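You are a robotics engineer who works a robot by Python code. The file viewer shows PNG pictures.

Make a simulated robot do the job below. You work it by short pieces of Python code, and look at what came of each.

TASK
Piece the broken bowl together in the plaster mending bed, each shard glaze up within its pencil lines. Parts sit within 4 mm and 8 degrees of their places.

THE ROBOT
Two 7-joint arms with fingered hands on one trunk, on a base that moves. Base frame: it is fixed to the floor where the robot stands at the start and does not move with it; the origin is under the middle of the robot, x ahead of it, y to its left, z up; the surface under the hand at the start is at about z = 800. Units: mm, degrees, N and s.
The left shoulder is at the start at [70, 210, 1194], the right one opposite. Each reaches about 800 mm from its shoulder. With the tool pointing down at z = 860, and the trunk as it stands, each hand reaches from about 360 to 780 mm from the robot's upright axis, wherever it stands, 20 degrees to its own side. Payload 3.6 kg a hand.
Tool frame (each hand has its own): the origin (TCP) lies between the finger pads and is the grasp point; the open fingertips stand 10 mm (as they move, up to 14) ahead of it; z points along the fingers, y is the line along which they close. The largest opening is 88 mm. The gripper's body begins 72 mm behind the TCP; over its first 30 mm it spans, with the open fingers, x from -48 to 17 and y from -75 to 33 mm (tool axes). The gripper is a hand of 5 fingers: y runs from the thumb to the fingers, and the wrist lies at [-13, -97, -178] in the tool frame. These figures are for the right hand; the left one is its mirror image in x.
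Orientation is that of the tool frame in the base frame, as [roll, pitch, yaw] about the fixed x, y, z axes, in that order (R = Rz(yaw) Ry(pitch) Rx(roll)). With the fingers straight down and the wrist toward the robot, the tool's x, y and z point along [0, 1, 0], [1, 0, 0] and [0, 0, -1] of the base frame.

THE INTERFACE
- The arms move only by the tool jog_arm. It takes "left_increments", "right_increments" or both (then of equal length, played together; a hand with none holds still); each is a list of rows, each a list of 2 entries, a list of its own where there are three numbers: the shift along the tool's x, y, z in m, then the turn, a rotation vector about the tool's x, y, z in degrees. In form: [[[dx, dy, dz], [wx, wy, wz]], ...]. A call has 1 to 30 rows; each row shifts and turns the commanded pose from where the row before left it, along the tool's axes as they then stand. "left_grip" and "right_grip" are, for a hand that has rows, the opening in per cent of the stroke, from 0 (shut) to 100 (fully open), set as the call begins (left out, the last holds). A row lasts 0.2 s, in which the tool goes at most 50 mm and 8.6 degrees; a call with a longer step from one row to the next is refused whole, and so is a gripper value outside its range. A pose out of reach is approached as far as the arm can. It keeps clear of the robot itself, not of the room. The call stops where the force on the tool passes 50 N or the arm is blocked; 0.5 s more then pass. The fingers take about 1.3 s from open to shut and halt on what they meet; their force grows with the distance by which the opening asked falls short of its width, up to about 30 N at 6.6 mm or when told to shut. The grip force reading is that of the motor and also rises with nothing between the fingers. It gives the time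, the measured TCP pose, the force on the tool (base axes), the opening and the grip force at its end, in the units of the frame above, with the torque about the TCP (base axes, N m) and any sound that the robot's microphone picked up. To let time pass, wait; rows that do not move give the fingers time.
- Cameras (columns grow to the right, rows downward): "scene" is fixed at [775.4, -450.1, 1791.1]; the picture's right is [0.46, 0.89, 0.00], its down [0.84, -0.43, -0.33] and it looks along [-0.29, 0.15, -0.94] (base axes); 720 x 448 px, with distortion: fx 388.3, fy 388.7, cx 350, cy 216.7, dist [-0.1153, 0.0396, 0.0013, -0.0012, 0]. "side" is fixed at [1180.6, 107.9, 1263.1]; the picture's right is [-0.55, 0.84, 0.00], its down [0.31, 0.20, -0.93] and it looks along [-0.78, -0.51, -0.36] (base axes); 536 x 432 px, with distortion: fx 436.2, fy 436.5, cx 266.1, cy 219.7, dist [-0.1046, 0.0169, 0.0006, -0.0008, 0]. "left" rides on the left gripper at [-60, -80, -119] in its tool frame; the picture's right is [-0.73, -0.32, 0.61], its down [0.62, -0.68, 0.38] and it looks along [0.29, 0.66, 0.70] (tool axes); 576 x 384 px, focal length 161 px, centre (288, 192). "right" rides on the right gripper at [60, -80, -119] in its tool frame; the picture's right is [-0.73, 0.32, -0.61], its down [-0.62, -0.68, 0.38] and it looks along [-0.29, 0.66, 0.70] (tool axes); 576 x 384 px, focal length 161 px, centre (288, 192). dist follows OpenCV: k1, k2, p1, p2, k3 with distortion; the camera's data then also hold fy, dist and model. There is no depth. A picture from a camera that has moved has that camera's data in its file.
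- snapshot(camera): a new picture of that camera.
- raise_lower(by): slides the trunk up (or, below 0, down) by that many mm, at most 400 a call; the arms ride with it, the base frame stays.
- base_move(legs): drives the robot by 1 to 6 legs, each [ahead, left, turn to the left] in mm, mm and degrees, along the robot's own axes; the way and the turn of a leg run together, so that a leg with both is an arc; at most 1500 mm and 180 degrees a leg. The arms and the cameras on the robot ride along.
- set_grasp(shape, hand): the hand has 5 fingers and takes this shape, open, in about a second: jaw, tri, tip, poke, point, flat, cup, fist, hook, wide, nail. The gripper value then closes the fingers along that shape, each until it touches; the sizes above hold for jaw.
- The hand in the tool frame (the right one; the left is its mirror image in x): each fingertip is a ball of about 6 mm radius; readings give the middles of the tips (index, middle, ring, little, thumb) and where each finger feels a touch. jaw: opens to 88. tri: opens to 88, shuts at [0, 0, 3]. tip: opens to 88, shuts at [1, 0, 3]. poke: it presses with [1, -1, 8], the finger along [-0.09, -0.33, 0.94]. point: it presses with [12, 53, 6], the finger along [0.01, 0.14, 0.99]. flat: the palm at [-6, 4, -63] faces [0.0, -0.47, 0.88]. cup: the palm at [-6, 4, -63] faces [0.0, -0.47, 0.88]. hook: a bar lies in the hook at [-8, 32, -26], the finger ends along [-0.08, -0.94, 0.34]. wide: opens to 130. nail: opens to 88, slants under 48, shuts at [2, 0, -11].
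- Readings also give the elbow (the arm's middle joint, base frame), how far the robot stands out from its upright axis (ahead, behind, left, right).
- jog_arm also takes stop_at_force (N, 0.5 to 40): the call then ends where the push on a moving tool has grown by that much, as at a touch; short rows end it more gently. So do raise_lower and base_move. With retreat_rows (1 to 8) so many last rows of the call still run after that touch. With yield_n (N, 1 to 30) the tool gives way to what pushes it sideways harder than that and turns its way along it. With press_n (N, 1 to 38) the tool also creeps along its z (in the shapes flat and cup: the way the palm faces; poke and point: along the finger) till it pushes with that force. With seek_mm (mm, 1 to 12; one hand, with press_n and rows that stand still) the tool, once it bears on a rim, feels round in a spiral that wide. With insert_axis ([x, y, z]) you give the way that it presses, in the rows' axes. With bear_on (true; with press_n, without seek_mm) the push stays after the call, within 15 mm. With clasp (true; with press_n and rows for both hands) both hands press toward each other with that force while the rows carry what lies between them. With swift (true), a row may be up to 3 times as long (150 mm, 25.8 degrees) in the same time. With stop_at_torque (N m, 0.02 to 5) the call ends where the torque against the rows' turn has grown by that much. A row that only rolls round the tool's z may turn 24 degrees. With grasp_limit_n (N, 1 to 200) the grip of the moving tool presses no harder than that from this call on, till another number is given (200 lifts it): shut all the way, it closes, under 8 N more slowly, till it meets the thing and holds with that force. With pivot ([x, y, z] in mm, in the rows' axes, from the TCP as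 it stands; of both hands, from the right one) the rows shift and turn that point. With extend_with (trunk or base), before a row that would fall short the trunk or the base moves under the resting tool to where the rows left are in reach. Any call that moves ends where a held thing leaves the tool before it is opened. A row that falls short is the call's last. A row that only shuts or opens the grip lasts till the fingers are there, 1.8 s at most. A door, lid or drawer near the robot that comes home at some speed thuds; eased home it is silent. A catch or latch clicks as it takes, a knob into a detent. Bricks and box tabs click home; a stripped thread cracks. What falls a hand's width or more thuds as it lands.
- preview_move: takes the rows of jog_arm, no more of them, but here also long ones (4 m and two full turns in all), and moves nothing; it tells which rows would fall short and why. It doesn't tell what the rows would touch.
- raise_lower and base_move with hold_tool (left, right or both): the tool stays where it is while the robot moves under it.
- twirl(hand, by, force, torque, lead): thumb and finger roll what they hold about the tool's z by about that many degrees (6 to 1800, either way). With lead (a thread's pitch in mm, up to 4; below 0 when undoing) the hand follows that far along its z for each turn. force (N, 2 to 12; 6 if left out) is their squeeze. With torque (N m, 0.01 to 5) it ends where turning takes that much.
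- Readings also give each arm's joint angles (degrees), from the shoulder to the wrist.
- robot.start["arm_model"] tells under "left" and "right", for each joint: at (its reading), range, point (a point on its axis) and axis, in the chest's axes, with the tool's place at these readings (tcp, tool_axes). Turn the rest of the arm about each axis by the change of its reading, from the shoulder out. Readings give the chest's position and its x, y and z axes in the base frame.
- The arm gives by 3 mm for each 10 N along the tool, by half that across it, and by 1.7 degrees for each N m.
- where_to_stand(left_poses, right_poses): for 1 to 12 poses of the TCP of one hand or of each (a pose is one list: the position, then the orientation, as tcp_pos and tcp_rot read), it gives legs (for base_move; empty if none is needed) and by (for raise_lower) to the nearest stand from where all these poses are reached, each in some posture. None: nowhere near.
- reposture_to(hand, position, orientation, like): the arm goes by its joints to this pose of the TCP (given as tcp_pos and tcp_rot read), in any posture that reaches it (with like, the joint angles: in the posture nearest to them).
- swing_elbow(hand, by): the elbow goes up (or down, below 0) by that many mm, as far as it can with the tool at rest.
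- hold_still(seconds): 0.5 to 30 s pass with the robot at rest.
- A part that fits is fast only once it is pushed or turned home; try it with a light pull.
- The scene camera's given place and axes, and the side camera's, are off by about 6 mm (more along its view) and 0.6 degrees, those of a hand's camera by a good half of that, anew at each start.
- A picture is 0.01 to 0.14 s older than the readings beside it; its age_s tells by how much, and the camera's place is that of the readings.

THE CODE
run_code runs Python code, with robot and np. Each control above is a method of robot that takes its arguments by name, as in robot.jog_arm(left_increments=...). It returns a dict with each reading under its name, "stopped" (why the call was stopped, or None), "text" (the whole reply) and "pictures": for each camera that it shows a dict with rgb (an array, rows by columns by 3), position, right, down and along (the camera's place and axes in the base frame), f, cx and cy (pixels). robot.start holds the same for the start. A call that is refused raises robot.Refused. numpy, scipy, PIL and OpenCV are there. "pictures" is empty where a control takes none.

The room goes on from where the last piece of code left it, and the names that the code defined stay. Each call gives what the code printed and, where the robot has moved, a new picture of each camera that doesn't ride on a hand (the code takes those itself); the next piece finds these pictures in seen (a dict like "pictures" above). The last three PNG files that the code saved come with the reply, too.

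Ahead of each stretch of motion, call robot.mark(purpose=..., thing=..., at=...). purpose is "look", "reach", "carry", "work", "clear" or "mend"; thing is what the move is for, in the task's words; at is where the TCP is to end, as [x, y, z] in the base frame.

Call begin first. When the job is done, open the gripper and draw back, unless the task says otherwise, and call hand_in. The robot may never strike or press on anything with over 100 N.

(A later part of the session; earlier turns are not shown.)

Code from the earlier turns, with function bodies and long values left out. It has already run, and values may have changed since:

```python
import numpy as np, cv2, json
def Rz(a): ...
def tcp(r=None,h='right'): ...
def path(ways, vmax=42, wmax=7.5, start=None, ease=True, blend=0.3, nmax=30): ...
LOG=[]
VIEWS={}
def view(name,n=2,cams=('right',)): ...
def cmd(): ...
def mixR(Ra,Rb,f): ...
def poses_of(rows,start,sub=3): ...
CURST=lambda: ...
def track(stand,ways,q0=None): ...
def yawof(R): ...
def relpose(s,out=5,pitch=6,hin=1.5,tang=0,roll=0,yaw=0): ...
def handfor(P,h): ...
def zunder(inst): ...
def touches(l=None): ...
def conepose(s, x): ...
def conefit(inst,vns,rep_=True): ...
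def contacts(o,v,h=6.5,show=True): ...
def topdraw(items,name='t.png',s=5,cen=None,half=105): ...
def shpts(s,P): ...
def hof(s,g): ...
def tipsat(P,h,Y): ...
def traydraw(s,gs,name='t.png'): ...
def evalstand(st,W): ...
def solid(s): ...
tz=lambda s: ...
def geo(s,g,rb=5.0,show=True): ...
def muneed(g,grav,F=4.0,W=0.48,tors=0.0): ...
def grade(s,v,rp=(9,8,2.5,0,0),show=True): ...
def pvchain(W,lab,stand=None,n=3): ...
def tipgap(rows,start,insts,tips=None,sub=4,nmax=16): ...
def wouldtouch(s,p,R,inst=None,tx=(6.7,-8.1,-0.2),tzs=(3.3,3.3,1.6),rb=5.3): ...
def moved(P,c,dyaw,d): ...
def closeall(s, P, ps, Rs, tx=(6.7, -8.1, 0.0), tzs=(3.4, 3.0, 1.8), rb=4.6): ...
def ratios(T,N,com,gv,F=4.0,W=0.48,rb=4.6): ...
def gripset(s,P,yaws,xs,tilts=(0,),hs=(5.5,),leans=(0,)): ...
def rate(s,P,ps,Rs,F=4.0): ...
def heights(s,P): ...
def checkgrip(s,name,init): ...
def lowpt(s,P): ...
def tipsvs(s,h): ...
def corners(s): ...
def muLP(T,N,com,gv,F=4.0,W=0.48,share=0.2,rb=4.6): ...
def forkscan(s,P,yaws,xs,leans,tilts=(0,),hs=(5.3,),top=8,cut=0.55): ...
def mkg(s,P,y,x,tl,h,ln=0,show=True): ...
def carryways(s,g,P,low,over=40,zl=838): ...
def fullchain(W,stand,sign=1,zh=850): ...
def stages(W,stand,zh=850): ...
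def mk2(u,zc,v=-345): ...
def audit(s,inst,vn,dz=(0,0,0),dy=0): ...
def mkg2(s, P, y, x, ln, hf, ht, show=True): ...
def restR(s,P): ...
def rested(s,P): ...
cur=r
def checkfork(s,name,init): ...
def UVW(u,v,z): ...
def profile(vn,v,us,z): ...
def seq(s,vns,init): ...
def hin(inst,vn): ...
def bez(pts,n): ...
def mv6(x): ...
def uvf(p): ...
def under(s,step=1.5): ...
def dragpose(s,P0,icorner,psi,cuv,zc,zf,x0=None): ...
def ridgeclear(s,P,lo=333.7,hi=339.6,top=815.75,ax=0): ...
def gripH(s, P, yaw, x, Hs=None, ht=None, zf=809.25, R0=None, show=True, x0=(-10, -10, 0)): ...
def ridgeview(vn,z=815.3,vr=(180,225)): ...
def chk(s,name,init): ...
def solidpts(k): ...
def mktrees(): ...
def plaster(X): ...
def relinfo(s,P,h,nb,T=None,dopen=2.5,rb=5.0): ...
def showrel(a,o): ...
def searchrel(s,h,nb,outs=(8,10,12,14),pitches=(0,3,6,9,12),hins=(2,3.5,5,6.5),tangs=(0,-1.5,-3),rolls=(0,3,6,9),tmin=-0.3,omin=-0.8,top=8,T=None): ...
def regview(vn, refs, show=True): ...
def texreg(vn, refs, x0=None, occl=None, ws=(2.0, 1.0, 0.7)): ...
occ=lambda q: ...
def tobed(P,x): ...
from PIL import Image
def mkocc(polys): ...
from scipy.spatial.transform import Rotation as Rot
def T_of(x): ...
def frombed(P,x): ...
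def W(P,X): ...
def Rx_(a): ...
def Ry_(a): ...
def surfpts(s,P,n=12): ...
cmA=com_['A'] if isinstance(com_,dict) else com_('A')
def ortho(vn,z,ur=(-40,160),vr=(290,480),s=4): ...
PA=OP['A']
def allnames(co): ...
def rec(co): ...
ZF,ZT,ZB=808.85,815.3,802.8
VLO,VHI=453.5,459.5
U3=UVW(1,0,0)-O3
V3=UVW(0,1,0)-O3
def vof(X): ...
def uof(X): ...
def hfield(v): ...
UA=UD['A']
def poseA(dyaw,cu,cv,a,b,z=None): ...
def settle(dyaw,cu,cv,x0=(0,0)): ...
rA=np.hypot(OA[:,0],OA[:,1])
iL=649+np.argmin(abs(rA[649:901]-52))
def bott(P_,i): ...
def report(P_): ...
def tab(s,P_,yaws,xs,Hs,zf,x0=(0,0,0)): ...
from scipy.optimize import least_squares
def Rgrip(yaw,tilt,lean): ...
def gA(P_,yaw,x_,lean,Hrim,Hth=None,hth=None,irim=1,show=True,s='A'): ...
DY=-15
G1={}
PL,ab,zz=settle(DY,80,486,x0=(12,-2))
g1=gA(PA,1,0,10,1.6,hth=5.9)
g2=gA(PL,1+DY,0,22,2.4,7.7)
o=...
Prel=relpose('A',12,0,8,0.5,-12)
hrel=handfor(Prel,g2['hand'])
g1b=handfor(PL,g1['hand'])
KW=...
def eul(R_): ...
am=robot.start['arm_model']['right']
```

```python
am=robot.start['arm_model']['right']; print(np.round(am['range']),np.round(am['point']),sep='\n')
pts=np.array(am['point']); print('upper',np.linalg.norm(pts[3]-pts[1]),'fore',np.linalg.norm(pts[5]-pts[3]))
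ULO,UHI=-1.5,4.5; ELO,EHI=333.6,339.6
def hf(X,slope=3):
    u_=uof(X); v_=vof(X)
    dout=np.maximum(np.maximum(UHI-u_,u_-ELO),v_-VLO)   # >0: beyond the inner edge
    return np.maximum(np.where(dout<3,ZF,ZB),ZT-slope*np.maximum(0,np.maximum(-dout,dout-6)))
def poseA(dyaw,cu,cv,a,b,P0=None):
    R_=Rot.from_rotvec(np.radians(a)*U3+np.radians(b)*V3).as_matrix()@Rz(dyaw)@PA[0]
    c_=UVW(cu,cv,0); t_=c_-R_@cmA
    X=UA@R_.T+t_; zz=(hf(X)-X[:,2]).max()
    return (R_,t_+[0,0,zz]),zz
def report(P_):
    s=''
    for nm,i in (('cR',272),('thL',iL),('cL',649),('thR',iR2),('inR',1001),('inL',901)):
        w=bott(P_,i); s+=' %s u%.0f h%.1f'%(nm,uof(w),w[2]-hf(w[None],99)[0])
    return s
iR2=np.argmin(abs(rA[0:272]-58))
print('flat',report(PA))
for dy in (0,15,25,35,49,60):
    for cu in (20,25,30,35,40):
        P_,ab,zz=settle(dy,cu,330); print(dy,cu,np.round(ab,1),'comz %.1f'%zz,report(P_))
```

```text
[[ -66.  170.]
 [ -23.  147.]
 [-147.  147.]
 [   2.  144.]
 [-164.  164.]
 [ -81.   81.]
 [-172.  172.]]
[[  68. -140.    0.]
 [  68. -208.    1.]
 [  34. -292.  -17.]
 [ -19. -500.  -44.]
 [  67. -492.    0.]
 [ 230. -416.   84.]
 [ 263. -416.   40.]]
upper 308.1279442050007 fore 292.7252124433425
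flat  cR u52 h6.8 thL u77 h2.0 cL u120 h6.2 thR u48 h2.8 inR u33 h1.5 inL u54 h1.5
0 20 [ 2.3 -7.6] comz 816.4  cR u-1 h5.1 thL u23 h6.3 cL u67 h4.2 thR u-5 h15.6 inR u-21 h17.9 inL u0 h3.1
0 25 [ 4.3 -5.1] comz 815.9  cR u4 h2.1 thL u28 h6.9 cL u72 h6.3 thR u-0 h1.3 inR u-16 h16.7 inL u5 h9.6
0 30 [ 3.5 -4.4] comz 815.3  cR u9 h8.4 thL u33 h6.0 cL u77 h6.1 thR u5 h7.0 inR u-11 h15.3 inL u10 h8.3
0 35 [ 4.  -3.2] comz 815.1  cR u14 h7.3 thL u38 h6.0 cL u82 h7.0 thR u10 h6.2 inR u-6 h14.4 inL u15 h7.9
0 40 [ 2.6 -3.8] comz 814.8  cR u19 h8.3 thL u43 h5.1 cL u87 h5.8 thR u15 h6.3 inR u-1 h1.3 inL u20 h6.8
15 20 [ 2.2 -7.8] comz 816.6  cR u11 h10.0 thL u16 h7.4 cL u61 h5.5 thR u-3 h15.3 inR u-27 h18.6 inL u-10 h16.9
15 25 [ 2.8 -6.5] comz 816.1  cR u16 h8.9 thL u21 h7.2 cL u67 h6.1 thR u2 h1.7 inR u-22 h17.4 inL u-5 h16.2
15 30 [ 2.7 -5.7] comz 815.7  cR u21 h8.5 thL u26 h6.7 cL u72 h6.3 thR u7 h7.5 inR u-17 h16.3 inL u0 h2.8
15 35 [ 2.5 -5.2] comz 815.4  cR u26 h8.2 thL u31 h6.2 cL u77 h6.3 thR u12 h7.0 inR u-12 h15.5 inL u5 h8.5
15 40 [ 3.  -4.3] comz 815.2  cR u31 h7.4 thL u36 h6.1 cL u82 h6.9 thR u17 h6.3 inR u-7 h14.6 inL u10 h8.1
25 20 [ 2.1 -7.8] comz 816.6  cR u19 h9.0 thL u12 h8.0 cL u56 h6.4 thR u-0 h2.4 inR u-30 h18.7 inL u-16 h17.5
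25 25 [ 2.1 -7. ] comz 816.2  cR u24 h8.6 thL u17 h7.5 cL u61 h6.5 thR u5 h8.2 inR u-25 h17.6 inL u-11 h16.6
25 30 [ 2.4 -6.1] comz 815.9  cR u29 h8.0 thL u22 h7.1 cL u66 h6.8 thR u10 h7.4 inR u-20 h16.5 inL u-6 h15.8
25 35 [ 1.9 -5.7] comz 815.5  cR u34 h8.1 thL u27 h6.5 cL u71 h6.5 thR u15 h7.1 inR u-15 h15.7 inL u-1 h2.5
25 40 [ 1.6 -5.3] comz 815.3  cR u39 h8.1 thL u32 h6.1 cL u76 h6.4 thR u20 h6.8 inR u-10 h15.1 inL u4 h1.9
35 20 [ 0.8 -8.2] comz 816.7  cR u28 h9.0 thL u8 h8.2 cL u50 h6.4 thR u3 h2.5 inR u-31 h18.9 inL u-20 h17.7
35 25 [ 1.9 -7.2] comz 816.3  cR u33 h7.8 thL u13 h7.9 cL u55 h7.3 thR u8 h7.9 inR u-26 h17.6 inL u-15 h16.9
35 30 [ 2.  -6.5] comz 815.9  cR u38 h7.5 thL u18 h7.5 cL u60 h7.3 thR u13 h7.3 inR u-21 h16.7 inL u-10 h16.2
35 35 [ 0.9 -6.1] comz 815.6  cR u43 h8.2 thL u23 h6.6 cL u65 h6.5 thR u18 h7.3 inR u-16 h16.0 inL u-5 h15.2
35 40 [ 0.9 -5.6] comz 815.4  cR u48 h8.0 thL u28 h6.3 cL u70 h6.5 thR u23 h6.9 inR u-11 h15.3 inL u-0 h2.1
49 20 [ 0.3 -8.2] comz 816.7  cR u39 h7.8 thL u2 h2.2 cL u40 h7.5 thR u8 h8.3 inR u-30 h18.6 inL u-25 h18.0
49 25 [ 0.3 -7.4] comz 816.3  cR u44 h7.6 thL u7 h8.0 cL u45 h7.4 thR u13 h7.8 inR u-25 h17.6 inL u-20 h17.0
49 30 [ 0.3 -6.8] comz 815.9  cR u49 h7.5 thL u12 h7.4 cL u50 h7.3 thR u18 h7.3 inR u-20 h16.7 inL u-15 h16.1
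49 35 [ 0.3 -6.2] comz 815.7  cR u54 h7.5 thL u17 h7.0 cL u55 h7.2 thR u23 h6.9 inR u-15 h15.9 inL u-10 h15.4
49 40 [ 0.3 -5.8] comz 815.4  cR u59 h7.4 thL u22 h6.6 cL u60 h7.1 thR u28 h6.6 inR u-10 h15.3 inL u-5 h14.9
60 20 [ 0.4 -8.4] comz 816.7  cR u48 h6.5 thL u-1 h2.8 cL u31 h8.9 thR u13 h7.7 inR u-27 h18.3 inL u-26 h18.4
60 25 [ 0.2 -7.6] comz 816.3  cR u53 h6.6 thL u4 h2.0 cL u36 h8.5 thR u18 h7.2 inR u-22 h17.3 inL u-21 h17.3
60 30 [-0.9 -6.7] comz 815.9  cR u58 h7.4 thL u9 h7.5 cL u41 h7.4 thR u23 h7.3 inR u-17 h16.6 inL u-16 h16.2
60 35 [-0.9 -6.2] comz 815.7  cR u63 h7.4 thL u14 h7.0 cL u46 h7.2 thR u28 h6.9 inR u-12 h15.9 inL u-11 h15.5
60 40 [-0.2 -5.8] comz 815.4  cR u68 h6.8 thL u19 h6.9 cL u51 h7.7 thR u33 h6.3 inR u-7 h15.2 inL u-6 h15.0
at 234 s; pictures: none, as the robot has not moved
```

```python
def hfield(v): raise Exception
def gA(P_,yaw,x_,lean,Hrim=None,Hth=None,hth=None,hrim=None,irim=1,show=True,s='A'):
    c_=W(P_,cmA)
    def mk(y):
        R_=Rgrip(yaw,y[0],lean); p_=c_+R_@np.array([x_,8.0,y[1]]); return p_,R_
    def ev(y):
        p_,R_=mk(y); T,N,d,H,B=closeall(s,P_,p_[None],R_[None]); return T[0],N[0],d[0],H[0],B[0]
    def res(y):
        T,N,d,H,B=ev(y); hh=B[:,2]-hf(B,99)
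        return [H[irim]-Hrim if Hrim is not None else hrim-hh[irim],(H[2]-Hth) if Hth is not None else (hth-hh[2])]
    best=None
    for y0 in ((0,-2),(5,-5),(-5,-5)):
        o=least_squares(res,y0,method='trf',jac=lambda y:np.array([(np.array(res(y+e_*0.3))-np.array(res(y-e_*0.3)))/0.6 for e_ in np.eye(2)]).T,max_nfev=25)
        if best is None or o.cost<best.cost: best=o
        if best.cost<0.01: break
    y=best.x; p_,R_=mk(y); T,N,d,H,B=ev(y)
    sh_=(T[:2,1].mean()+T[2,1])/2; p_=p_+R_[:,1]*sh_; T=T.copy(); T[:,1]-=sh_
    com=R_.T@(c_-p_); hh=B[:,2]-hf(B,99)
    g=dict(p=p_,R=R_,T=T,N=N,H=H,B=B,com=com,h=hh,hand=(R_.T@P_[0],R_.T@(P_[1]-p_)))
    if show: print('yaw',yaw,'x',x_,'lean',lean,'tilt %.1f'%y[0],'Y',np.round(T[:,1],1),'H',np.round(H,1),np.round(N,2).tolist(),'com',np.round(com,1),'h',np.round(hh,1),'u',np.round(uof(B)),'cost %.2f'%best.cost)
    return g
print('flat')
for ln in (0,4,8): g1=gA(PA,-1,-0.5,ln,hrim=6.2,hth=6.0)
print('west')
for dy,cu in ((30,38),(35,36),(42,33),(49,31)):
    P_,ab,zz=settle(dy,cu,290); print(dy,cu,np.round(ab,1),report(P_))
    for ln in (10,16): g=gA(P_,-1+dy,-0.5,ln,hrim=6.2,hth=6.0)
print('east')
for dy,cu in ((49,369),(55,367),(60,366)):
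    P_,ab,zz=settle(dy,cu,190,x0=(0,-12)); print(dy,cu,np.round(ab,1),report(P_))
    for ln in (15,22): g=gA(P_,-1+dy,-0.5,ln,Hrim=2.4,Hth=7.8)
```

```text
flat
yaw -1 x -0.5 lean 0 tilt 0.7 Y [ 39.2  39.7 -39.5] H [7.3 1.4 2.8] [[-0.88, -0.46, -0.04], [0.51, -0.72, -0.47], [0.16, 0.97, 0.18]] com [ 0.5 -9.5  4.7] h [5.7 6.2 6. ] u [119. 123.  45.] cost 0.00
yaw -1 x -0.5 lean 4 tilt 1.0 Y [ 39.3  39.6 -39.5] H [6.5 1.4 2.8] [[-0.89, -0.44, 0.1], [0.54, -0.72, -0.44], [0.14, 0.97, 0.19]] com [ 0.5 -9.6  5. ] h [6.7 6.2 6. ] u [119. 123.  45.] cost 0.00
yaw -1 x -0.5 lean 8 tilt 1.4 Y [ 39.1  39.6 -39.4] H [5.6 1.4 2.8] [[-0.89, -0.4, 0.23], [0.58, -0.71, -0.41], [0.13, 0.97, 0.21]] com [ 0.5 -9.5  5.2] h [7.7 6.2 6. ] u [119. 123.  45.] cost 0.00
west
30 38 [ 1.9 -5.5]  cR u42 h7.6 thL u28 h6.6 cL u71 h7.0 thR u19 h6.8 inR u-13 h15.5 inL u-0 h2.4
yaw 29 x -0.5 lean 10 tilt 1.5 Y [ 38.9  40.3 -39.6] H [6.3 1.5 7. ] [[-0.89, -0.45, 0.11], [0.55, -0.69, -0.47], [0.17, 0.98, -0.1]] com [ 0.5 -9.2  2.5] h [8.1 6.2 6. ] u [67. 78. 17.] cost 0.00
yaw 29 x -0.5 lean 16 tilt 2.0 Y [ 38.2  40.5 -39.4] H [4.7 1.5 7.1] [[-0.89, -0.43, 0.17], [0.6, -0.69, -0.42], [0.18, 0.98, -0.07]] com [ 0.5 -9.   2.9] h [9.5 6.2 6. ] u [66. 78. 17.] cost 0.00
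35 36 [ 1.5 -5.9]  cR u44 h7.6 thL u24 h6.8 cL u66 h7.0 thR u19 h6.9 inR u-15 h15.8 inL u-4 h15.2
yaw 34 x -0.5 lean 10 tilt 1.5 Y [ 38.9  40.2 -39.6] H [6.4 1.5 7.2] [[-0.89, -0.45, 0.1], [0.55, -0.69, -0.47], [0.17, 0.98, -0.13]] com [ 0.5 -9.2  2.4] h [8.1 6.2 6. ] u [61. 73. 17.] cost 0.00
yaw 34 x -0.5 lean 16 tilt 2.0 Y [ 38.2  40.5 -39.4] H [4.7 1.6 7.3] [[-0.88, -0.44, 0.16], [0.6, -0.69, -0.42], [0.18, 0.98, -0.1]] com [ 0.5 -9.   2.8] h [9.5 6.2 6. ] u [61. 73. 18.] cost 0.00
42 33 [ 0.9 -6.4]  cR u47 h7.6 thL u18 h7.2 cL u58 h7.1 thR u19 h7.2 inR u-18 h16.3 inL u-10 h15.8
yaw 41 x -0.5 lean 10 tilt 1.5 Y [ 38.9  40.2 -39.6] H [6.6 1.6 7.4] [[-0.89, -0.45, 0.07], [0.55, -0.69, -0.48], [0.17, 0.97, -0.19]] com [ 0.5 -9.2  2.2] h [8.1 6.2 6. ] u [53. 66. 17.] cost 0.00
yaw 41 x -0.5 lean 16 tilt 2.1 Y [ 38.2  40.5 -39.3] H [4.9 1.6 7.5] [[-0.88, -0.45, 0.16], [0.59, -0.68, -0.42], [0.19, 0.97, -0.16]] com [ 0.5 -9.   2.6] h [9.5 6.2 6. ] u [53. 66. 18.] cost 0.00
49 31 [ 0.3 -6.6]  cR u50 h7.5 thL u13 h7.3 cL u51 h7.3 thR u19 h7.2 inR u-19 h16.5 inL u-14 h16.0
yaw 48 x -0.5 lean 10 tilt 1.5 Y [ 39.   40.1 -39.5] H [6.7 1.7 7.4] [[-0.89, -0.46, 0.03], [0.54, -0.69, -0.48], [0.17, 0.97, -0.19]] com [ 0.5 -9.2  2.1] h [8.1 6.2 6. ] u [46. 59. 19.] cost 0.00
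yaw 48 x -0.5 lean 16 tilt 2.1 Y [ 38.3  40.4 -39.3] H [5.2 1.8 7.5] [[-0.89, -0.43, 0.18], [0.59, -0.68, -0.42], [0.19, 0.97, -0.16]] com [ 0.5 -9.   2.5] h [9.6 6.2 6. ] u [45. 59. 19.] cost 0.00
east
49 369 [  0.5 -12.2]  cR u388 h8.2 thL u352 h12.0 cL u389 h8.3 thR u357 h11.1 inR u320 h12.0 inL u325 h11.1
yaw 48 x -0.5 lean 15 tilt -0.7 Y [ 38.9  39.7 -39.3] H [7.3 2.4 7.8] [[-0.88, -0.47, -0.1], [0.54, -0.69, -0.48], [0.17, 0.94, -0.31]] com [ 0.5 -9.1  1.6] h [9.1 5.8 9.4] u [384. 397. 357.] cost 0.00
yaw 48 x -0.5 lean 22 tilt -0.2 Y [ 38.3  40.1 -39.2] H [5.6 2.4 7.8] [[-0.89, -0.43, 0.17], [0.6, -0.68, -0.42], [0.2, 0.95, -0.24]] com [ 0.5 -9.   2.1] h [10.8  6.   9.5] u [384. 396. 357.] cost 0.00
55 367 [  0.5 -12.7]  cR u391 h7.3 thL u348 h12.7 cL u382 h9.4 thR u358 h10.9 inR u319 h12.3 inL u322 h11.9
yaw 54 x -0.5 lean 15 tilt 0.1 Y [ 38.9  39.8 -39.3] H [7.4 2.4 7.8] [[-0.87, -0.47, -0.13], [0.54, -0.69, -0.48], [0.17, 0.95, -0.28]] com [ 0.5 -9.1  1.6] h [10.   6.8  9.2] u [377. 390. 358.] cost 0.00
yaw 54 x -0.5 lean 22 tilt 0.8 Y [ 38.2  40.2 -39.2] H [5.8 2.4 7.8] [[-0.89, -0.43, 0.15], [0.59, -0.68, -0.42], [0.2, 0.95, -0.26]] com [ 0.5 -9.   2. ] h [11.8  7.   9.2] u [377. 390. 358.] cost 0.00
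60 366 [ -0.3 -12.9]  cR u394 h7.1 thL u345 h13.0 cL u377 h9.7 thR u359 h10.9 inR u320 h12.5 inL u320 h12.2
yaw 59 x -0.5 lean 15 tilt 0.3 Y [ 38.8  39.8 -39.3] H [7.5 2.4 7.8] [[-0.87, -0.47, -0.14], [0.53, -0.69, -0.49], [0.17, 0.94, -0.28]] com [ 0.5 -9.1  1.6] h [10.3  7.1  9.2] u [371. 385. 359.] cost 0.00
yaw 59 x -0.5 lean 22 tilt 1.1 Y [ 38.2  40.2 -39.2] H [5.9 2.4 7.8] [[-0.89, -0.44, 0.14], [0.59, -0.68, -0.43], [0.2, 0.95, -0.26]] com [ 0.5 -9.   2. ] h [12.1  7.3  9.1] u [371. 385. 359.] cost 0.00
at 234 s; pictures: none, as the robot has not moved
```

```python
g1=gA(PA,-1,-0.5,3,hrim=6.2,hth=6.0)
def plan(dy,cu,cv,ln2=18,show=False):
    PE,ab,zz=settle(dy,cu,cv,x0=(0,-12))
    g2=gA(PE,-1+dy,-0.5,ln2,Hrim=2.6,Hth=7.9,show=show)
    g1b=handfor(PE,g1['hand'])
    hrel=handfor(relpose('A',12,0,8,0.5,-12),g2['hand'])
    return PE,g2,g1b,hrel
def interp(ways,step=40,ang=10):
    out=[ways[0]]
    for (pa,Ra),(pb,Rb) in zip(ways[:-1],ways[1:]):
        n_=int(max(np.linalg.norm(pb-pa)/step,np.degrees(Rot.from_matrix(Ra.T@Rb).magnitude())/ang))+1
        for k_ in range(1,n_+1): out.append((pa+(pb-pa)*k_/n_,mixR(Ra,Rb,k_/n_)))
    return out
q_now=cur['right_joint angles']
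PE,g2,g1b,hrel=plan(55,367,190,show=True)
for nm,w_ in (('g1',(g1['p'],g1['R'])),('g1b',g1b),('g2',(g2['p'],g2['R'])),('rel',hrel)):
    wr=w_[0]+w_[1]@np.array([-13,-97,-178.]); print(nm,np.round(uvf(w_[0])),'wrist',np.round(uvf(wr)),np.round(eul(w_[1])))
print(mk2(50,1150))
seqA=interp([(g1['p']+[0,0,40],g1['R']),(g1['p'],g1['R'])])
seqB=interp([(g1['p']+[0,0,10],g1['R']),(g1b[0]+[0,0,10],g1b[1]),(g2['p'],g2['R'])])
seqC=interp([(g2['p']+[0,0,110],g2['R']),(hrel[0]+[0,0,50],hrel[1]),hrel])
for u_ in (120,80,40,0):
    for zc in (1240,1180,1120,1060):
        st=mk2(u_,zc); s=''
        for sq in (seqA,seqB,seqC):
            w_,mg,qa,qb=track(st,sq); ok=np.where(w_<1.5)[0]
            if len(ok): i_=ok[np.argmax(mg[ok])]; s+=' | mg %4.1f %s'%(mg[i_],np.round(qb[i_]).astype(int))
            else: s+=' | fail %.0f'%w_.min()
        print(u_,zc,s)
```

```text
yaw -1 x -0.5 lean 3 tilt 0.9 Y [ 39.3  39.6 -39.5] H [6.7 1.4 2.8] [[-0.89, -0.45, 0.06], [0.53, -0.72, -0.45], [0.15, 0.97, 0.19]] com [ 0.5 -9.6  4.9] h [6.4 6.2 6. ] u [119. 123.  45.] cost 0.00
yaw 54 x -0.5 lean 18 tilt 0.4 Y [ 38.7  39.8 -39.3] H [7.  2.6 7.9] [[-0.88, -0.46, -0.05], [0.56, -0.69, -0.46], [0.18, 0.94, -0.3]] com [ 0.5 -9.1  1.6] h [10.6  6.7  9.1] u [377. 390. 358.] cost 0.00
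g1 [ 83. 364. 818.] wrist [ -7. 413. 993.] [179.  -3.  89.]
g1b [372. 181. 817.] wrist [399. 285. 990.] [-177.  -15.  143.]
g2 [371. 182. 814.] wrist [403. 297. 979.] [180. -18. 144.]
rel [637. 179. 886.] wrist [ 503.  193. 1038.] [173.  27. 107.]
(array([498.64, 213.91]), -23.216646854091376, 1150)
120 1240  | fail 38 | fail 21 | mg  0.3 [ 92  11 137  75 129  65  16]
120 1180  | fail 52 | fail 41 | mg  0.4 [104  12 137  82 121  64  16]
120 1120  | fail 7 | fail 8 | mg  0.0 [-49 115  15  87 -14  11  83]
120 1060  | fail 27 | fail 14 | fail 43
80 1240  | fail 28 | fail 31 | fail 15
80 1180  | mg  1.1 [ 118  115 -145   33  -34   80   67] | mg  0.6 [  70   74 -107   60  -39   80   76] | fail 18
80 1120  | mg  4.6 [  68  109 -132   46    4   75   59] | fail 2 | fail 16
80 1060  | mg  1.2 [  52  115 -114   52    2   77   63] | fail 9 | fail 56
40 1240  | fail 3 | fail 55 | fail 23
40 1180  | mg  4.1 [   2   90 -102   40 -136  -77 -133] | fail 14 | fail 55
40 1120  | mg  9.0 [  57  107 -122   51    6   71   61] | fail 39 | fail 36
40 1060  | mg  5.5 [  46  114 -106   56    2   73   66] | fail 21 | fail 77
0 1240  | mg  4.4 [  1  75 -89  19  32  77  55] | fail 39 | fail 49
0 1180  | mg 11.0 [  33   92 -118   43   30   70   53] | fail 58 | fail 66
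0 1120  | mg 12.7 [  45  105 -110   53    8   67   63] | fail 59 | fail 97
0 1060  | mg  9.1 [ 40 112 -98  59   2  69  69] | fail 53 | fail 109
at 234 s; pictures: none, as the robot has not moved
```

```python
print('flat')
for yaw,x_ in ((-123,-2),(-123,-4),(-126,-2),(-126,-4),(-129,0),(-129,-2),(-132,2),(-132,0),(-135,4),(-135,2)):
    g=gA(PA,yaw,x_,-3,hrim=6.2,hth=6.0,irim=0)
    print('      mu',np.round(muLP(g['T'],g['N'],g['com'],g['R'].T@np.array([0,0,-1.]),F=4.0),2))
print('west')
for dy,cu in ((25,26),(30,28),(35,30),(42,33)):
    P_,ab,zz=settle(dy,cu,330); print(dy,cu,np.round(ab,1),report(P_))
    for yaw,x_ in ((-126,-3),(-132,1)): g=gA(P_,yaw+dy,x_,-12,hrim=6.2,hth=6.0,irim=0)
```

```text
flat
yaw -123 x -2 lean -3 tilt 1.3 Y [ 36.9  43.  -39.9] H [0.7 4.  2.6] [[-0.47, -0.75, -0.47], [0.31, -0.93, -0.18], [-0.03, 0.95, 0.31]] com [  2.  -10.3   4.9] h [6.2 7.6 6. ] u [65. 50. 80.] cost 0.00
      mu 0.46
yaw -123 x -4 lean -3 tilt 1.3 Y [ 38.1  41.9 -40. ] H [1.2 5.2 2.4] [[-0.44, -0.77, -0.46], [0.64, -0.77, 0.03], [-0.03, 0.95, 0.31]] com [  4.  -10.2   4.8] h [6.2 7.5 6. ] u [63. 48. 78.] cost 0.00
      mu 0.46
yaw -126 x -2 lean -3 tilt 1.3 Y [ 38.1  41.6 -39.9] H [1.4 5.7 2.7] [[-0.48, -0.75, -0.46], [0.72, -0.68, 0.11], [0.02, 0.95, 0.31]] com [  2.  -10.3   4.9] h [6.2 7.5 6. ] u [62. 48. 81.] cost 0.00
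      mu 0.58
yaw -126 x -4 lean -3 tilt 1.3 Y [ 40.3  37.5 -38.9] H [2.  6.5 2.6] [[-0.47, -0.75, -0.46], [0.95, -0.26, 0.18], [0.02, 0.95, 0.31]] com [ 4.  -9.4  4.8] h [6.2 7.4 6. ] u [60. 48. 79.] cost 0.00
      mu 0.6
yaw -129 x 0 lean -3 tilt 1.3 Y [ 38.3  41.3 -39.8] H [1.5 6.3 3. ] [[-0.52, -0.72, -0.46], [0.84, -0.53, 0.11], [0.07, 0.95, 0.31]] com [ -0.  -10.2   5. ] h [6.2 7.5 6. ] u [62. 47. 85.] cost 0.00
      mu 0.7
yaw -129 x -2 lean -3 tilt 1.3 Y [ 40.6  36.7 -38.7] H [2.2 6.3 2.9] [[-0.49, -0.75, -0.45], [0.93, -0.3, 0.22], [0.07, 0.95, 0.31]] com [ 2.  -9.2  4.9] h [6.2 7.4 6. ] u [59. 48. 83.] cost 0.00
      mu 0.66
yaw -132 x 2 lean -3 tilt 1.3 Y [ 38.7  40.6 -39.7] H [1.7 6.8 3.3] [[-0.56, -0.7, -0.45], [0.92, -0.37, 0.11], [0.12, 0.95, 0.3]] com [-2.  -9.8  5.1] h [6.2 7.5 6. ] u [61. 47. 88.] cost 0.00
      mu 0.8
yaw -132 x 0 lean -3 tilt 1.3 Y [ 40.9  36.3 -38.6] H [2.4 6.2 3.2] [[-0.53, -0.72, -0.45], [0.91, -0.34, 0.25], [0.12, 0.95, 0.3]] com [ 0.  -8.9  5. ] h [6.2 7.3 6. ] u [59. 48. 86.] cost 0.00
      mu 0.76
yaw -135 x 4 lean -3 tilt 1.3 Y [ 39.2  40.1 -39.6] H [1.9 6.6 3.6] [[-0.59, -0.67, -0.45], [0.9, -0.4, 0.16], [0.17, 0.94, 0.3]] com [-4.  -9.1  5.3] h [6.2 7.5 6. ] u [60. 47. 91.] cost 0.00
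      mu 0.9
yaw -135 x 2 lean -3 tilt 1.3 Y [ 41.4  36.2 -38.8] H [2.6 6.1 3.5] [[-0.57, -0.69, -0.44], [0.88, -0.38, 0.28], [0.16, 0.94, 0.3]] com [-2.  -8.6  5.1] h [6.2 7.3 6. ] u [58. 48. 89.] cost 0.00
      mu 0.86
west
25 26 [ 1.8 -6.9]  cR u25 h8.8 thL u18 h7.2 cL u62 h6.3 thR u6 h8.1 inR u-24 h17.3 inL u-10 h16.2
yaw -101 x -3 lean -12 tilt 2.0 Y [ 39.6  39.6 -39.6] H [2.8 6.9 7.9] [[-0.51, -0.72, -0.48], [0.96, -0.29, 0.01], [-0.05, 0.98, -0.2]] com [ 3.  -9.1  1.3] h [6.2 9.6 6. ] u [34. 21. 20.] cost 0.00
yaw -107 x 1 lean -12 tilt 2.0 Y [ 40.1  38.4 -39.3] H [3.2 6.9 7.7] [[-0.55, -0.7, -0.46], [0.92, -0.38, 0.04], [0.06, 0.99, -0.14]] com [-1.  -8.7  2.2] h [6.2 9.6 6. ] u [33. 20. 27.] cost 0.00
30 28 [ 2.1 -6.6]  cR u32 h7.9 thL u18 h7.4 cL u61 h7.0 thR u9 h7.6 inR u-23 h17.0 inL u-10 h16.2
yaw -96 x -3 lean -12 tilt 2.0 Y [ 40.1  39.  -39.6] H [2.  6.2 8.1] [[-0.51, -0.71, -0.48], [0.94, -0.27, 0.19], [-0.06, 0.97, -0.25]] com [ 3.  -9.2  1.4] h [6.2 9.6 6. ] u [41. 27. 19.] cost 0.00
yaw -102 x 1 lean -12 tilt 2.0 Y [ 40.6  37.9 -39.3] H [2.4 6.1 8. ] [[-0.56, -0.69, -0.46], [0.91, -0.36, 0.21], [0.05, 0.98, -0.21]] com [-1.  -8.7  2.3] h [6.2 9.5 6. ] u [40. 26. 26.] cost 0.00
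35 30 [ 2.  -6.5]  cR u38 h7.5 thL u18 h7.5 cL u60 h7.3 thR u13 h7.3 inR u-21 h16.7 inL u-10 h16.2
yaw -91 x -3 lean -12 tilt 2.0 Y [ 40.4  38.5 -39.5] H [1.6 5.7 8.2] [[-0.52, -0.71, -0.48], [0.93, -0.26, 0.28], [-0.07, 0.96, -0.26]] com [ 3.  -9.1  1.5] h [6.2 9.6 6. ] u [47. 33. 19.] cost 0.00
yaw -97 x 1 lean -12 tilt 2.0 Y [ 40.9  37.5 -39.2] H [2.1 5.6 8. ] [[-0.56, -0.68, -0.46], [0.9, -0.34, 0.28], [0.04, 0.97, -0.23]] com [-1.  -8.7  2.4] h [6.2 9.5 6. ] u [46. 32. 26.] cost 0.00
42 33 [ 0.9 -6.4]  cR u47 h7.6 thL u18 h7.2 cL u58 h7.1 thR u19 h7.2 inR u-18 h16.3 inL u-10 h15.8
yaw -84 x -3 lean -12 tilt 2.0 Y [ 40.3  38.8 -39.6] H [1.8 5.8 8. ] [[-0.52, -0.71, -0.48], [0.93, -0.26, 0.26], [-0.06, 0.98, -0.2]] com [ 3.  -9.1  1.7] h [6.2 9.6 6. ] u [55. 42. 18.] cost 0.00
yaw -90 x 1 lean -12 tilt 2.0 Y [ 40.8  37.7 -39.3] H [2.2 5.7 7.8] [[-0.56, -0.69, -0.46], [0.9, -0.34, 0.28], [0.05, 0.98, -0.17]] com [-1.  -8.7  2.5] h [6.2 9.5 6. ] u [55. 40. 25.] cost 0.00
at 234 s; pictures: none, as the robot has not moved
```

```python
g1=gA(PA,-125,-2.6,-5,hrim=6.2,hth=6.0,irim=0)
print('east')
for dy,cu in ((30,366),(38,366),(45,368),(49,369)):
    P_,ab,zz=settle(dy,cu,300,x0=(0,-12)); print(dy,cu,np.round(ab,1),report(P_))
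    for ln in (-12,-20): g=gA(P_,-125+dy,-2.6,ln,Hrim=2.6,Hth=8.3,irim=0)
print('west')
PWs,ab,zz=settle(30,28,340)
for ln in (-2,2,6,10): gw=gA(PWs,-125+30,-2.6,ln,hrim=6.2,hth=6.0,irim=0)
PE,ab,zz=settle(38,366,300,x0=(0,-12)); ge=gA(PE,-125+38,-2.6,-16,Hrim=2.6,Hth=8.3,irim=0)
o=searchrel('A',ge['hand'],['E','C'],outs=(10,12),pitches=(0,3,6),hins=(3.5,5,6.5,8),tangs=(0,-1.5),rolls=(6,9,12,15),T=ge['T'],top=6)
```

```text
yaw -125 x -2.6 lean -5 tilt 1.5 Y [ 38.   41.8 -39.9] H [1.3 5.  2.7] [[-0.48, -0.75, -0.45], [0.71, -0.7, 0.07], [0.01, 0.95, 0.31]] com [  2.6 -10.3   4.9] h [6.2 8.  6. ] u [63. 48. 80.] cost 0.00
east
30 366 [  2.6 -12.3]  cR u370 h10.0 thL u356 h11.6 cL u399 h6.9 thR u348 h12.2 inR u316 h12.8 inL u329 h11.1
yaw -95 x -2.6 lean -12 tilt -0.8 Y [ 38.1  42.  -40. ] H [2.6 7.2 8.3] [[-0.45, -0.73, -0.52], [0.75, -0.62, -0.23], [-0.06, 0.95, -0.31]] com [ 2.6 -9.6  1.1] h [6.2 9.6 9.9] u [380. 367. 357.] cost 0.00
yaw -95 x -2.6 lean -20 tilt -0.0 Y [ 38.5  41.6 -40. ] H [2.6 5.7 8.3] [[-0.52, -0.72, -0.46], [0.84, -0.53, 0.1], [-0.09, 0.96, -0.28]] com [ 2.6 -9.6  1.1] h [ 6.4 11.7 10. ] u [379. 367. 357.] cost 0.00
38 366 [  1.  -12.8]  cR u377 h10.0 thL u353 h11.7 cL u394 h6.9 thR u350 h12.3 inR u316 h13.1 inL u325 h11.3
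yaw -87 x -2.6 lean -12 tilt -0.9 Y [ 38.1  42.  -40. ] H [2.6 7.2 8.3] [[-0.45, -0.73, -0.52], [0.75, -0.62, -0.24], [-0.06, 0.95, -0.3]] com [ 2.6 -9.6  1.1] h [ 6.2  9.6 10.1] u [386. 374. 353.] cost 0.00
yaw -87 x -2.6 lean -20 tilt -0.2 Y [ 38.5  41.6 -40. ] H [2.6 5.7 8.3] [[-0.52, -0.72, -0.46], [0.84, -0.54, 0.1], [-0.09, 0.96, -0.28]] com [ 2.6 -9.6  1.1] h [ 6.4 11.7 10.1] u [386. 374. 353.] cost 0.00
45 368 [  1.2 -12.4]  cR u384 h8.4 thL u352 h12.1 cL u391 h8.2 thR u355 h11.3 inR u318 h12.4 inL u325 h11.4
yaw -80 x -2.6 lean -12 tilt -2.2 Y [ 38.   42.1 -40.1] H [2.6 6.9 8.3] [[-0.46, -0.73, -0.51], [0.73, -0.66, -0.19], [-0.07, 0.94, -0.33]] com [ 2.6 -9.7  1. ] h [ 4.9  8.1 10.5] u [393. 383. 352.] cost 0.00
yaw -80 x -2.6 lean -20 tilt -1.4 Y [ 38.4  41.6 -40. ] H [2.6 5.4 8.3] [[-0.53, -0.72, -0.45], [0.84, -0.53, 0.09], [-0.11, 0.95, -0.3]] com [ 2.6 -9.6  1. ] h [ 5.  10.3 10.5] u [393. 382. 352.] cost 0.00
49 369 [  0.5 -12.2]  cR u388 h8.2 thL u352 h12.0 cL u389 h8.3 thR u357 h11.1 inR u320 h12.0 inL u325 h11.1
yaw -76 x -2.6 lean -12 tilt -2.2 Y [ 38.   42.1 -40.1] H [2.6 6.8 8.3] [[-0.46, -0.73, -0.51], [0.73, -0.66, -0.18], [-0.07, 0.94, -0.33]] com [ 2.6 -9.7  1. ] h [ 4.7  8.  10.4] u [397. 387. 351.] cost 0.00
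yaw -76 x -2.6 lean -20 tilt -1.4 Y [ 38.4  41.6 -40. ] H [2.6 5.3 8.3] [[-0.53, -0.72, -0.45], [0.85, -0.52, 0.09], [-0.11, 0.95, -0.3]] com [ 2.6 -9.6  1. ] h [ 4.9 10.2 10.4] u [397. 387. 351.] cost 0.00
west
yaw -95 x -2.6 lean -2 tilt 1.2 Y [ 38.6  41.9 -40.3] H [1.4 7.1 8.2] [[-0.41, -0.72, -0.56], [0.73, -0.66, -0.18], [-0.04, 0.96, -0.27]] com [ 2.6 -9.8  1.6] h [6.2 7.3 6. ] u [42. 29. 19.] cost 0.00
yaw -95 x -2.6 lean 2 tilt 0.8 Y [ 38.6  41.7 -40.2] H [1.4 7.9 8.1] [[-0.37, -0.73, -0.58], [0.73, -0.59, -0.35], [-0.02, 0.96, -0.28]] com [ 2.6 -9.7  1.6] h [6.2 6.2 6. ] u [42. 29. 19.] cost 0.00
yaw -95 x -2.6 lean 6 tilt 0.5 Y [ 38.8  41.2 -40. ] H [1.3 8.9 8.1] [[-0.33, -0.73, -0.6], [0.74, -0.43, -0.51], [0.0, 0.96, -0.28]] com [ 2.6 -9.6  1.6] h [6.2 5.2 6. ] u [42. 29. 19.] cost 0.00
yaw -95 x -2.6 lean 10 tilt 0.1 Y [ 39.3  39.7 -39.5] H [1.3 9.8 8.1] [[-0.29, -0.73, -0.62], [0.71, -0.21, -0.68], [0.02, 0.96, -0.29]] com [ 2.6 -9.   1.6] h [6.2 4.2 6. ] u [42. 29. 19.] cost 0.00
yaw -87 x -2.6 lean -16 tilt -0.6 Y [ 38.3  41.9 -40.1] H [2.6 6.4 8.3] [[-0.49, -0.72, -0.49], [0.78, -0.62, -0.06], [-0.08, 0.95, -0.29]] com [ 2.6 -9.7  1.1] h [ 6.3 10.6 10.1] u [386. 374. 353.] cost 0.00
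(12, 0, 6.5, -1.5, 12) tip [20.1 11.7  0.8] open [21.  13.6 -0.7] low 1.0 hi 15.7 inner 3.7..10.9 gap [2.5 6.2] com [11.9 -2.1 14. ] fall 6.7
(10, 0, 8, 0, 12) tip [18.5  9.3  0.4] open [19.3 11.2 -0.1] low 2.6 hi 17.1 inner 5.5..12.1 gap [3.8 5.7] com [ 9.9 -0.6 14.3] fall 8.2
(12, 0, 8, 0, 12) tip [20.7 11.2  0.9] open [21.5 13.1 -0. ] low 2.8 hi 16.9 inner 5.6..12.1 gap [4.5 6. ] com [11.9 -0.6 15.5] fall 8.2
(10, 0, 8, -1.5, 12) tip [18.2  9.8  1.2] open [19.1 11.9  0.2] low 2.3 hi 17.6 inner 5.2..12.4 gap [2.5 6.7] com [ 9.9 -2.1 14.3] fall 8.2
(10, 0, 8, 0, 15) tip [19.3 10.5  1.7] open [20.1 12.3  1.3] low 1.2 hi 19.5 inner 4.8..13.0 gap [3.4 6.4] com [ 9.9 -0.8 14.3] fall 8.3
(12, 0, 8, -1.5, 12) tip [20.4 11.7  1.9] open [21.4 13.7  0.5] low 2.5 hi 17.2 inner 5.2..12.4 gap [3.1 7.1] com [11.9 -2.1 15.5] fall 8.2
at 234 s; pictures: none, as the robot has not moved
```

```python
PWs,ab,zz=settle(27,27,350); print(np.round(ab,1),report(PWs))
gw=gA(PWs,-125+27,-2.6,-6,hrim=6.2,hth=6.0,irim=0)
o=searchrel('A',gw['hand'],['E','C'],outs=(10,12),pitches=(0,3),hins=(5,6.5,8),tangs=(0,-1.5),rolls=(9,12,15),T=gw['T'],top=4)
hrel=handfor(relpose('A',12,0,7,-1.2,12),gw['hand']); g1b=handfor(PWs,g1['hand'])
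for nm,w_ in (('g1',(g1['p'],g1['R'])),('g1b',g1b),('g2',(gw['p'],gw['R'])),('rel',hrel)):
    wr=w_[0]+w_[1]@np.array([-13,-97,-178.]); print(nm,np.round(uvf(w_[0])),'wrist',np.round(uvf(wr)),np.round(eul(w_[1])),np.round(w_[1][:,2],2))
seqA=interp([(g1['p']+[0,0,40],g1['R']),(g1['p'],g1['R']),g1b,(gw['p'],gw['R'])])
seqC=interp([(hrel[0]+[0,0,50],hrel[1]),hrel])
seqAll=interp([(g1['p']+[0,0,40],g1['R']),(g1['p'],g1['R']),g1b,(gw['p'],gw['R']),(gw['p']+[0,0,110],gw['R']),(hrel[0]+[0,0,50],hrel[1]),hrel])
for u_ in (200,120,80,40,0):
    for zc in (1380,1320,1240,1180):
        st=mk2(u_,zc); s=''
        for sq in (seqA,seqC,seqAll):
            w_,mg,qa,qb=track(st,sq); ok=np.where(w_<1.5)[0]
            if len(ok): i_=ok[np.argmax(mg[ok])]; s+=' | mg %4.1f %s'%(mg[i_],np.round(qb[i_]).astype(int))
            else: s+=' | fail %.0f'%w_.min()
        print(u_,zc,s)
```

```text
[ 2.  -6.7]  cR u28 h8.4 thL u18 h7.3 cL u62 h6.6 thR u7 h7.9 inR u-23 h17.2 inL u-10 h16.2
yaw -98 x -2.6 lean -6 tilt 1.5 Y [ 38.5  42.  -40.2] H [1.9 6.7 8.1] [[-0.44, -0.72, -0.53], [0.75, -0.66, -0.12], [-0.05, 0.97, -0.23]] com [ 2.6 -9.8  1.5] h [6.2 8.3 6. ] u [38. 25. 19.] cost 0.00
(12, 0, 6.5, -1.5, 12) tip [20.1 12.2  1. ] open [21.2 14.1 -0.5] low 1.0 hi 15.7 inner 3.7..10.9 gap [2.5 6.2] com [11.9 -2.1 14. ] fall 6.7
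(10, 0, 8, 0, 12) tip [18.6  9.8  0.6] open [19.5 11.7  0.2] low 2.6 hi 17.1 inner 5.5..12.1 gap [3.8 5.7] com [ 9.9 -0.6 14.3] fall 8.2
(12, 0, 8, -1.5, 9) tip [20.  11.1  1. ] open [21.  13.1 -0.6] low 3.9 hi 15.1 inner 6.0..11.5 gap [2.8 6.5] com [11.9 -2.  15.4] fall 8.2
(12, 0, 8, 0, 12) tip [20.8 11.7  1.1] open [21.7 13.5  0.3] low 2.8 hi 16.9 inner 5.6..12.1 gap [4.5 6. ] com [11.9 -0.6 15.5] fall 8.2
g1 [ 68. 375. 818.] wrist [102. 279. 994.] [179.   5. -35.] [-0.09  0.03 -1.  ]
g1b [ 27. 361. 821.] wrist [  35.  266. 1001.] [-178.   11.   -8.] [-0.19  0.05 -0.98]
g2 [ 26. 360. 818.] wrist [ 16. 259. 994.] [178.   6.  -8.] [-0.11 -0.01 -0.99]
rel [626. 197. 884.] wrist [ 513.   80. 1007.] [168. -33.  -9.] [ 0.49 -0.28 -0.82]
200 1380  | mg 25.8 [-32  31  68  28  81 -22 -50] | mg 35.7 [  0  13  18  76 -32 -36  96] | mg 18.6 [  8  -2  39  76 -29 -27  67]
200 1320  | mg 27.5 [-38  22  77  55  52 -34 -23] | mg 27.3 [  1   5  28  90 -24 -43  74] | mg 20.1 [  2   3  30  90 -24 -42  71]
200 1240  | mg 28.9 [ -27   89 -100   73  -50  -44 -129] | mg 15.7 [  3   5  29 104 -18 -57  65] | mg  8.5 [ -2  16  20 104 -16 -60  79]
200 1180  | mg 33.3 [ -23   98 -108   82  -54  -48 -125] | mg 11.6 [ 97 -11 133 112   3 -41 -75] | mg  6.9 [101  -7 137 112   6 -41 -84]
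120 1380  | mg 38.9 [-13  21  95  49  29 -35 -36] | mg 35.7 [ 16  13  14  57 -41 -34 102] | mg 23.6 [ 21   3  34  57 -47 -26  86]
120 1320  | mg 28.8 [ -4  19 106  68  17 -51 -39] | mg 28.2 [ 13  13  16  73 -30 -44  89] | mg 17.4 [ 15   7  24  73 -33 -41  81]
120 1240  | mg 12.5 [ 26  33 130  84  -8 -68 -69] | mg 20.0 [ 17   4  27  88 -27 -53  67] | mg  5.7 [ 86 -11 131  88  13 -25 -77]
120 1180  | mg 25.7 [ 114   71  113   92  -44  -48 -125] | mg 14.7 [ 24  -2  34  96 -28 -59  53] | mg 11.2 [ 97 -12 132  96   4 -25 -76]
80 1380  | mg 39.6 [ -7  19  94  54  20 -36 -32] | mg 34.6 [ 27  13  14  42 -51 -31 110] | mg 26.0 [ 29   7  30  42 -60 -25 102]
80 1320  | mg 28.5 [  6  18 110  71   8 -53 -43] | mg 30.5 [ 22  13  14  62 -35 -42  93] | mg 15.9 [ 23   9  20  62 -38 -40  88]
80 1240  | mg 14.6 [ 32  30 126  87 -11 -66 -68] | mg 23.8 [ 25   4  27  78 -32 -50  69] | mg  9.6 [ 82 -12 125  78   8 -16 -68]
80 1180  | mg 22.1 [ 111   65  118   96  -40  -46 -125] | mg 18.2 [  32   -4   37   87  146   54 -127] | mg 11.2 [ 94 -12 130  87   2 -17 -72]
40 1380  | mg 40.4 [  0  18  95  57  11 -37 -29] | fail 9 | fail 10
40 1320  | mg 29.3 [ 12  17 108  74   3 -52 -41] | mg 33.9 [ 32  13  11  47 -41 -38  99] | mg 14.4 [ 32  12  15  47 -43 -37  97]
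40 1240  | mg 17.1 [ 37  26 122  89 -13 -64 -65] | mg 23.6 [ 30   9  19  66 -34 -50  80] | mg 12.8 [ 52  49 -71  66  10 -60 135]
40 1180  | mg 30.4 [  41  117 -116   98    4  -23  141] | mg 21.0 [ 36   1  30  75 -37 -54  63] | mg 12.5 [ 91 -10 128  75  -3  -9 -65]
0 1380  | mg 39.7 [  6  17  95  59   4 -37 -27] | fail 37 | fail 51
0 1320  | mg 30.7 [ 17  15 106  75  -3 -50 -39] | fail 2 | fail 2
0 1240  | mg 26.3 [  44  104 -120   91    5  -28  146] | mg 27.0 [ 39  12  14  51 -38 -46  88] | mg 13.1 [ 55  40 -68  51   9 -55 130]
0 1180  | mg 32.7 [  37  114 -109   99   14  -27  133] | mg 21.8 [ 41   7  22  62 -38 -53  74] | mg 14.4 [ 89  -7 128  62 -20   1 -49]
at 234 s; pictures: none, as the robot has not moved
```

```python
st=mk2(120,1380); w_,mg,qa,qb=track(st,seqAll); 
for i_ in np.argsort(-mg+100*(w_>1.5))[:4]: print(round(w_[i_],1),round(mg[i_],1),np.round(qa[i_]),np.round(qb[i_]))
p0,R0=tcp()
robot.mark(purpose='clear',thing='the placed shard D',at=[float(p0[0]),float(p0[1]),float(p0[2]+140)])
r=robot.raise_lower(by=140); cur=r; LOG.append(r)
print(r['stopped'],r['time'],r['right_tcp_pos'],r['right_tcp_rot'],r['chest position'],r['right_joint angles'])
```

```text
0.0 23.6 [-16.  21.  73.  63.  -4. -48.  35.] [ 21.   3.  34.  57. -47. -26.  86.]
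0.0 23.3 [-15.  21.  75.  63.  -5. -48.  33.] [ 21.   3.  35.  57. -47. -26.  86.]
0.0 21.4 [-23.  24.  64.  63.   1. -48.  45.] [ 20.   4.  32.  57. -47. -27.  88.]
0.0 16.4 [  8.  21. 103.  63. -19. -43.   3.] [ 27.  -3.  51.  57. -49. -20.  71.]
None 235.8 [910.1, -304.9, 1044.2] [170.1, -0.5, 80.6] [567.2, 193.1, 1379.8] [7.9, 59.6, -20.3, 107.7, 46.1, -43.8, 17.1]
at 236 s; pictures: scene, side
```

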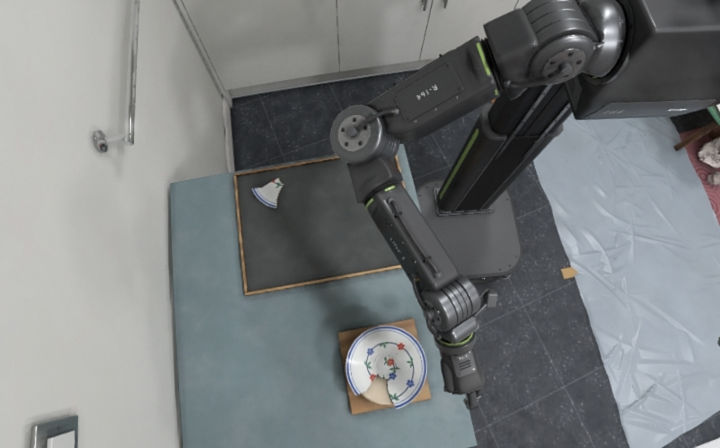

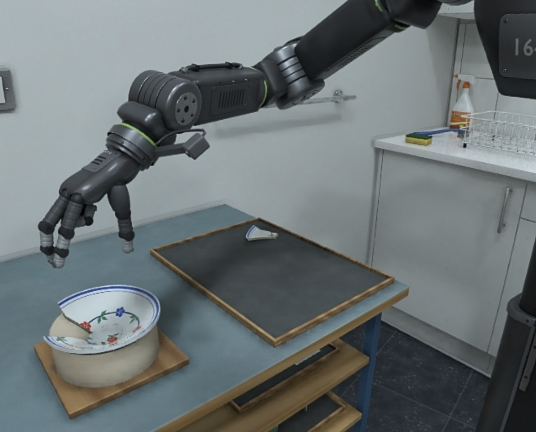

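```python
_=view('A1',cams=('right','side','scene'))
Image.fromarray(VIEWS['A1_si']['rgb']).crop((25,265,195,420)).resize((1020,930),Image.LANCZOS).save('a.png')
Image.fromarray(VIEWS['A1_ri']['rgb']).resize((1152,768),Image.LANCZOS).save('b.png')
c0=cmd()
pre=(g1['p']+[0,0,24],g1['R'])
ways=[(np.array([620,-400,965.]),mixR(c0[1],pre[1],0.5)),(g1['p']+[25,6,65],mixR(c0[1],pre[1],0.97)),pre]
rows=path(ways,vmax=44,wmax=8,start=c0); print(len(rows))
print(robot.preview_move(right_increments=rows)['text'][:600])
ps=poses_of(rows,c0,sub=1)
w_,mg,qa,qb=track(CURST(),ps,cur['right_joint angles']); print(w_,mg,qa,qb)
```

```text
17
every row is in reach
right fingertips at the last pose, as now bent (base frame): [[286.0, -520.0, 840.0], [274.0, -510.0, 841.0], [296.0, -463.0, 892.0], [290.0, -457.0, 897.0], [332.0, -442.0, 839.0]]
[0.] [20.16] [[  2.99  61.86 -18.09 109.37  42.79 -42.49  23.28]] [[-23.85  25.68  60.12  58.     1.85 -44.53  48.54]]
at 236 s; pictures: scene, side, a.png, b.png
```

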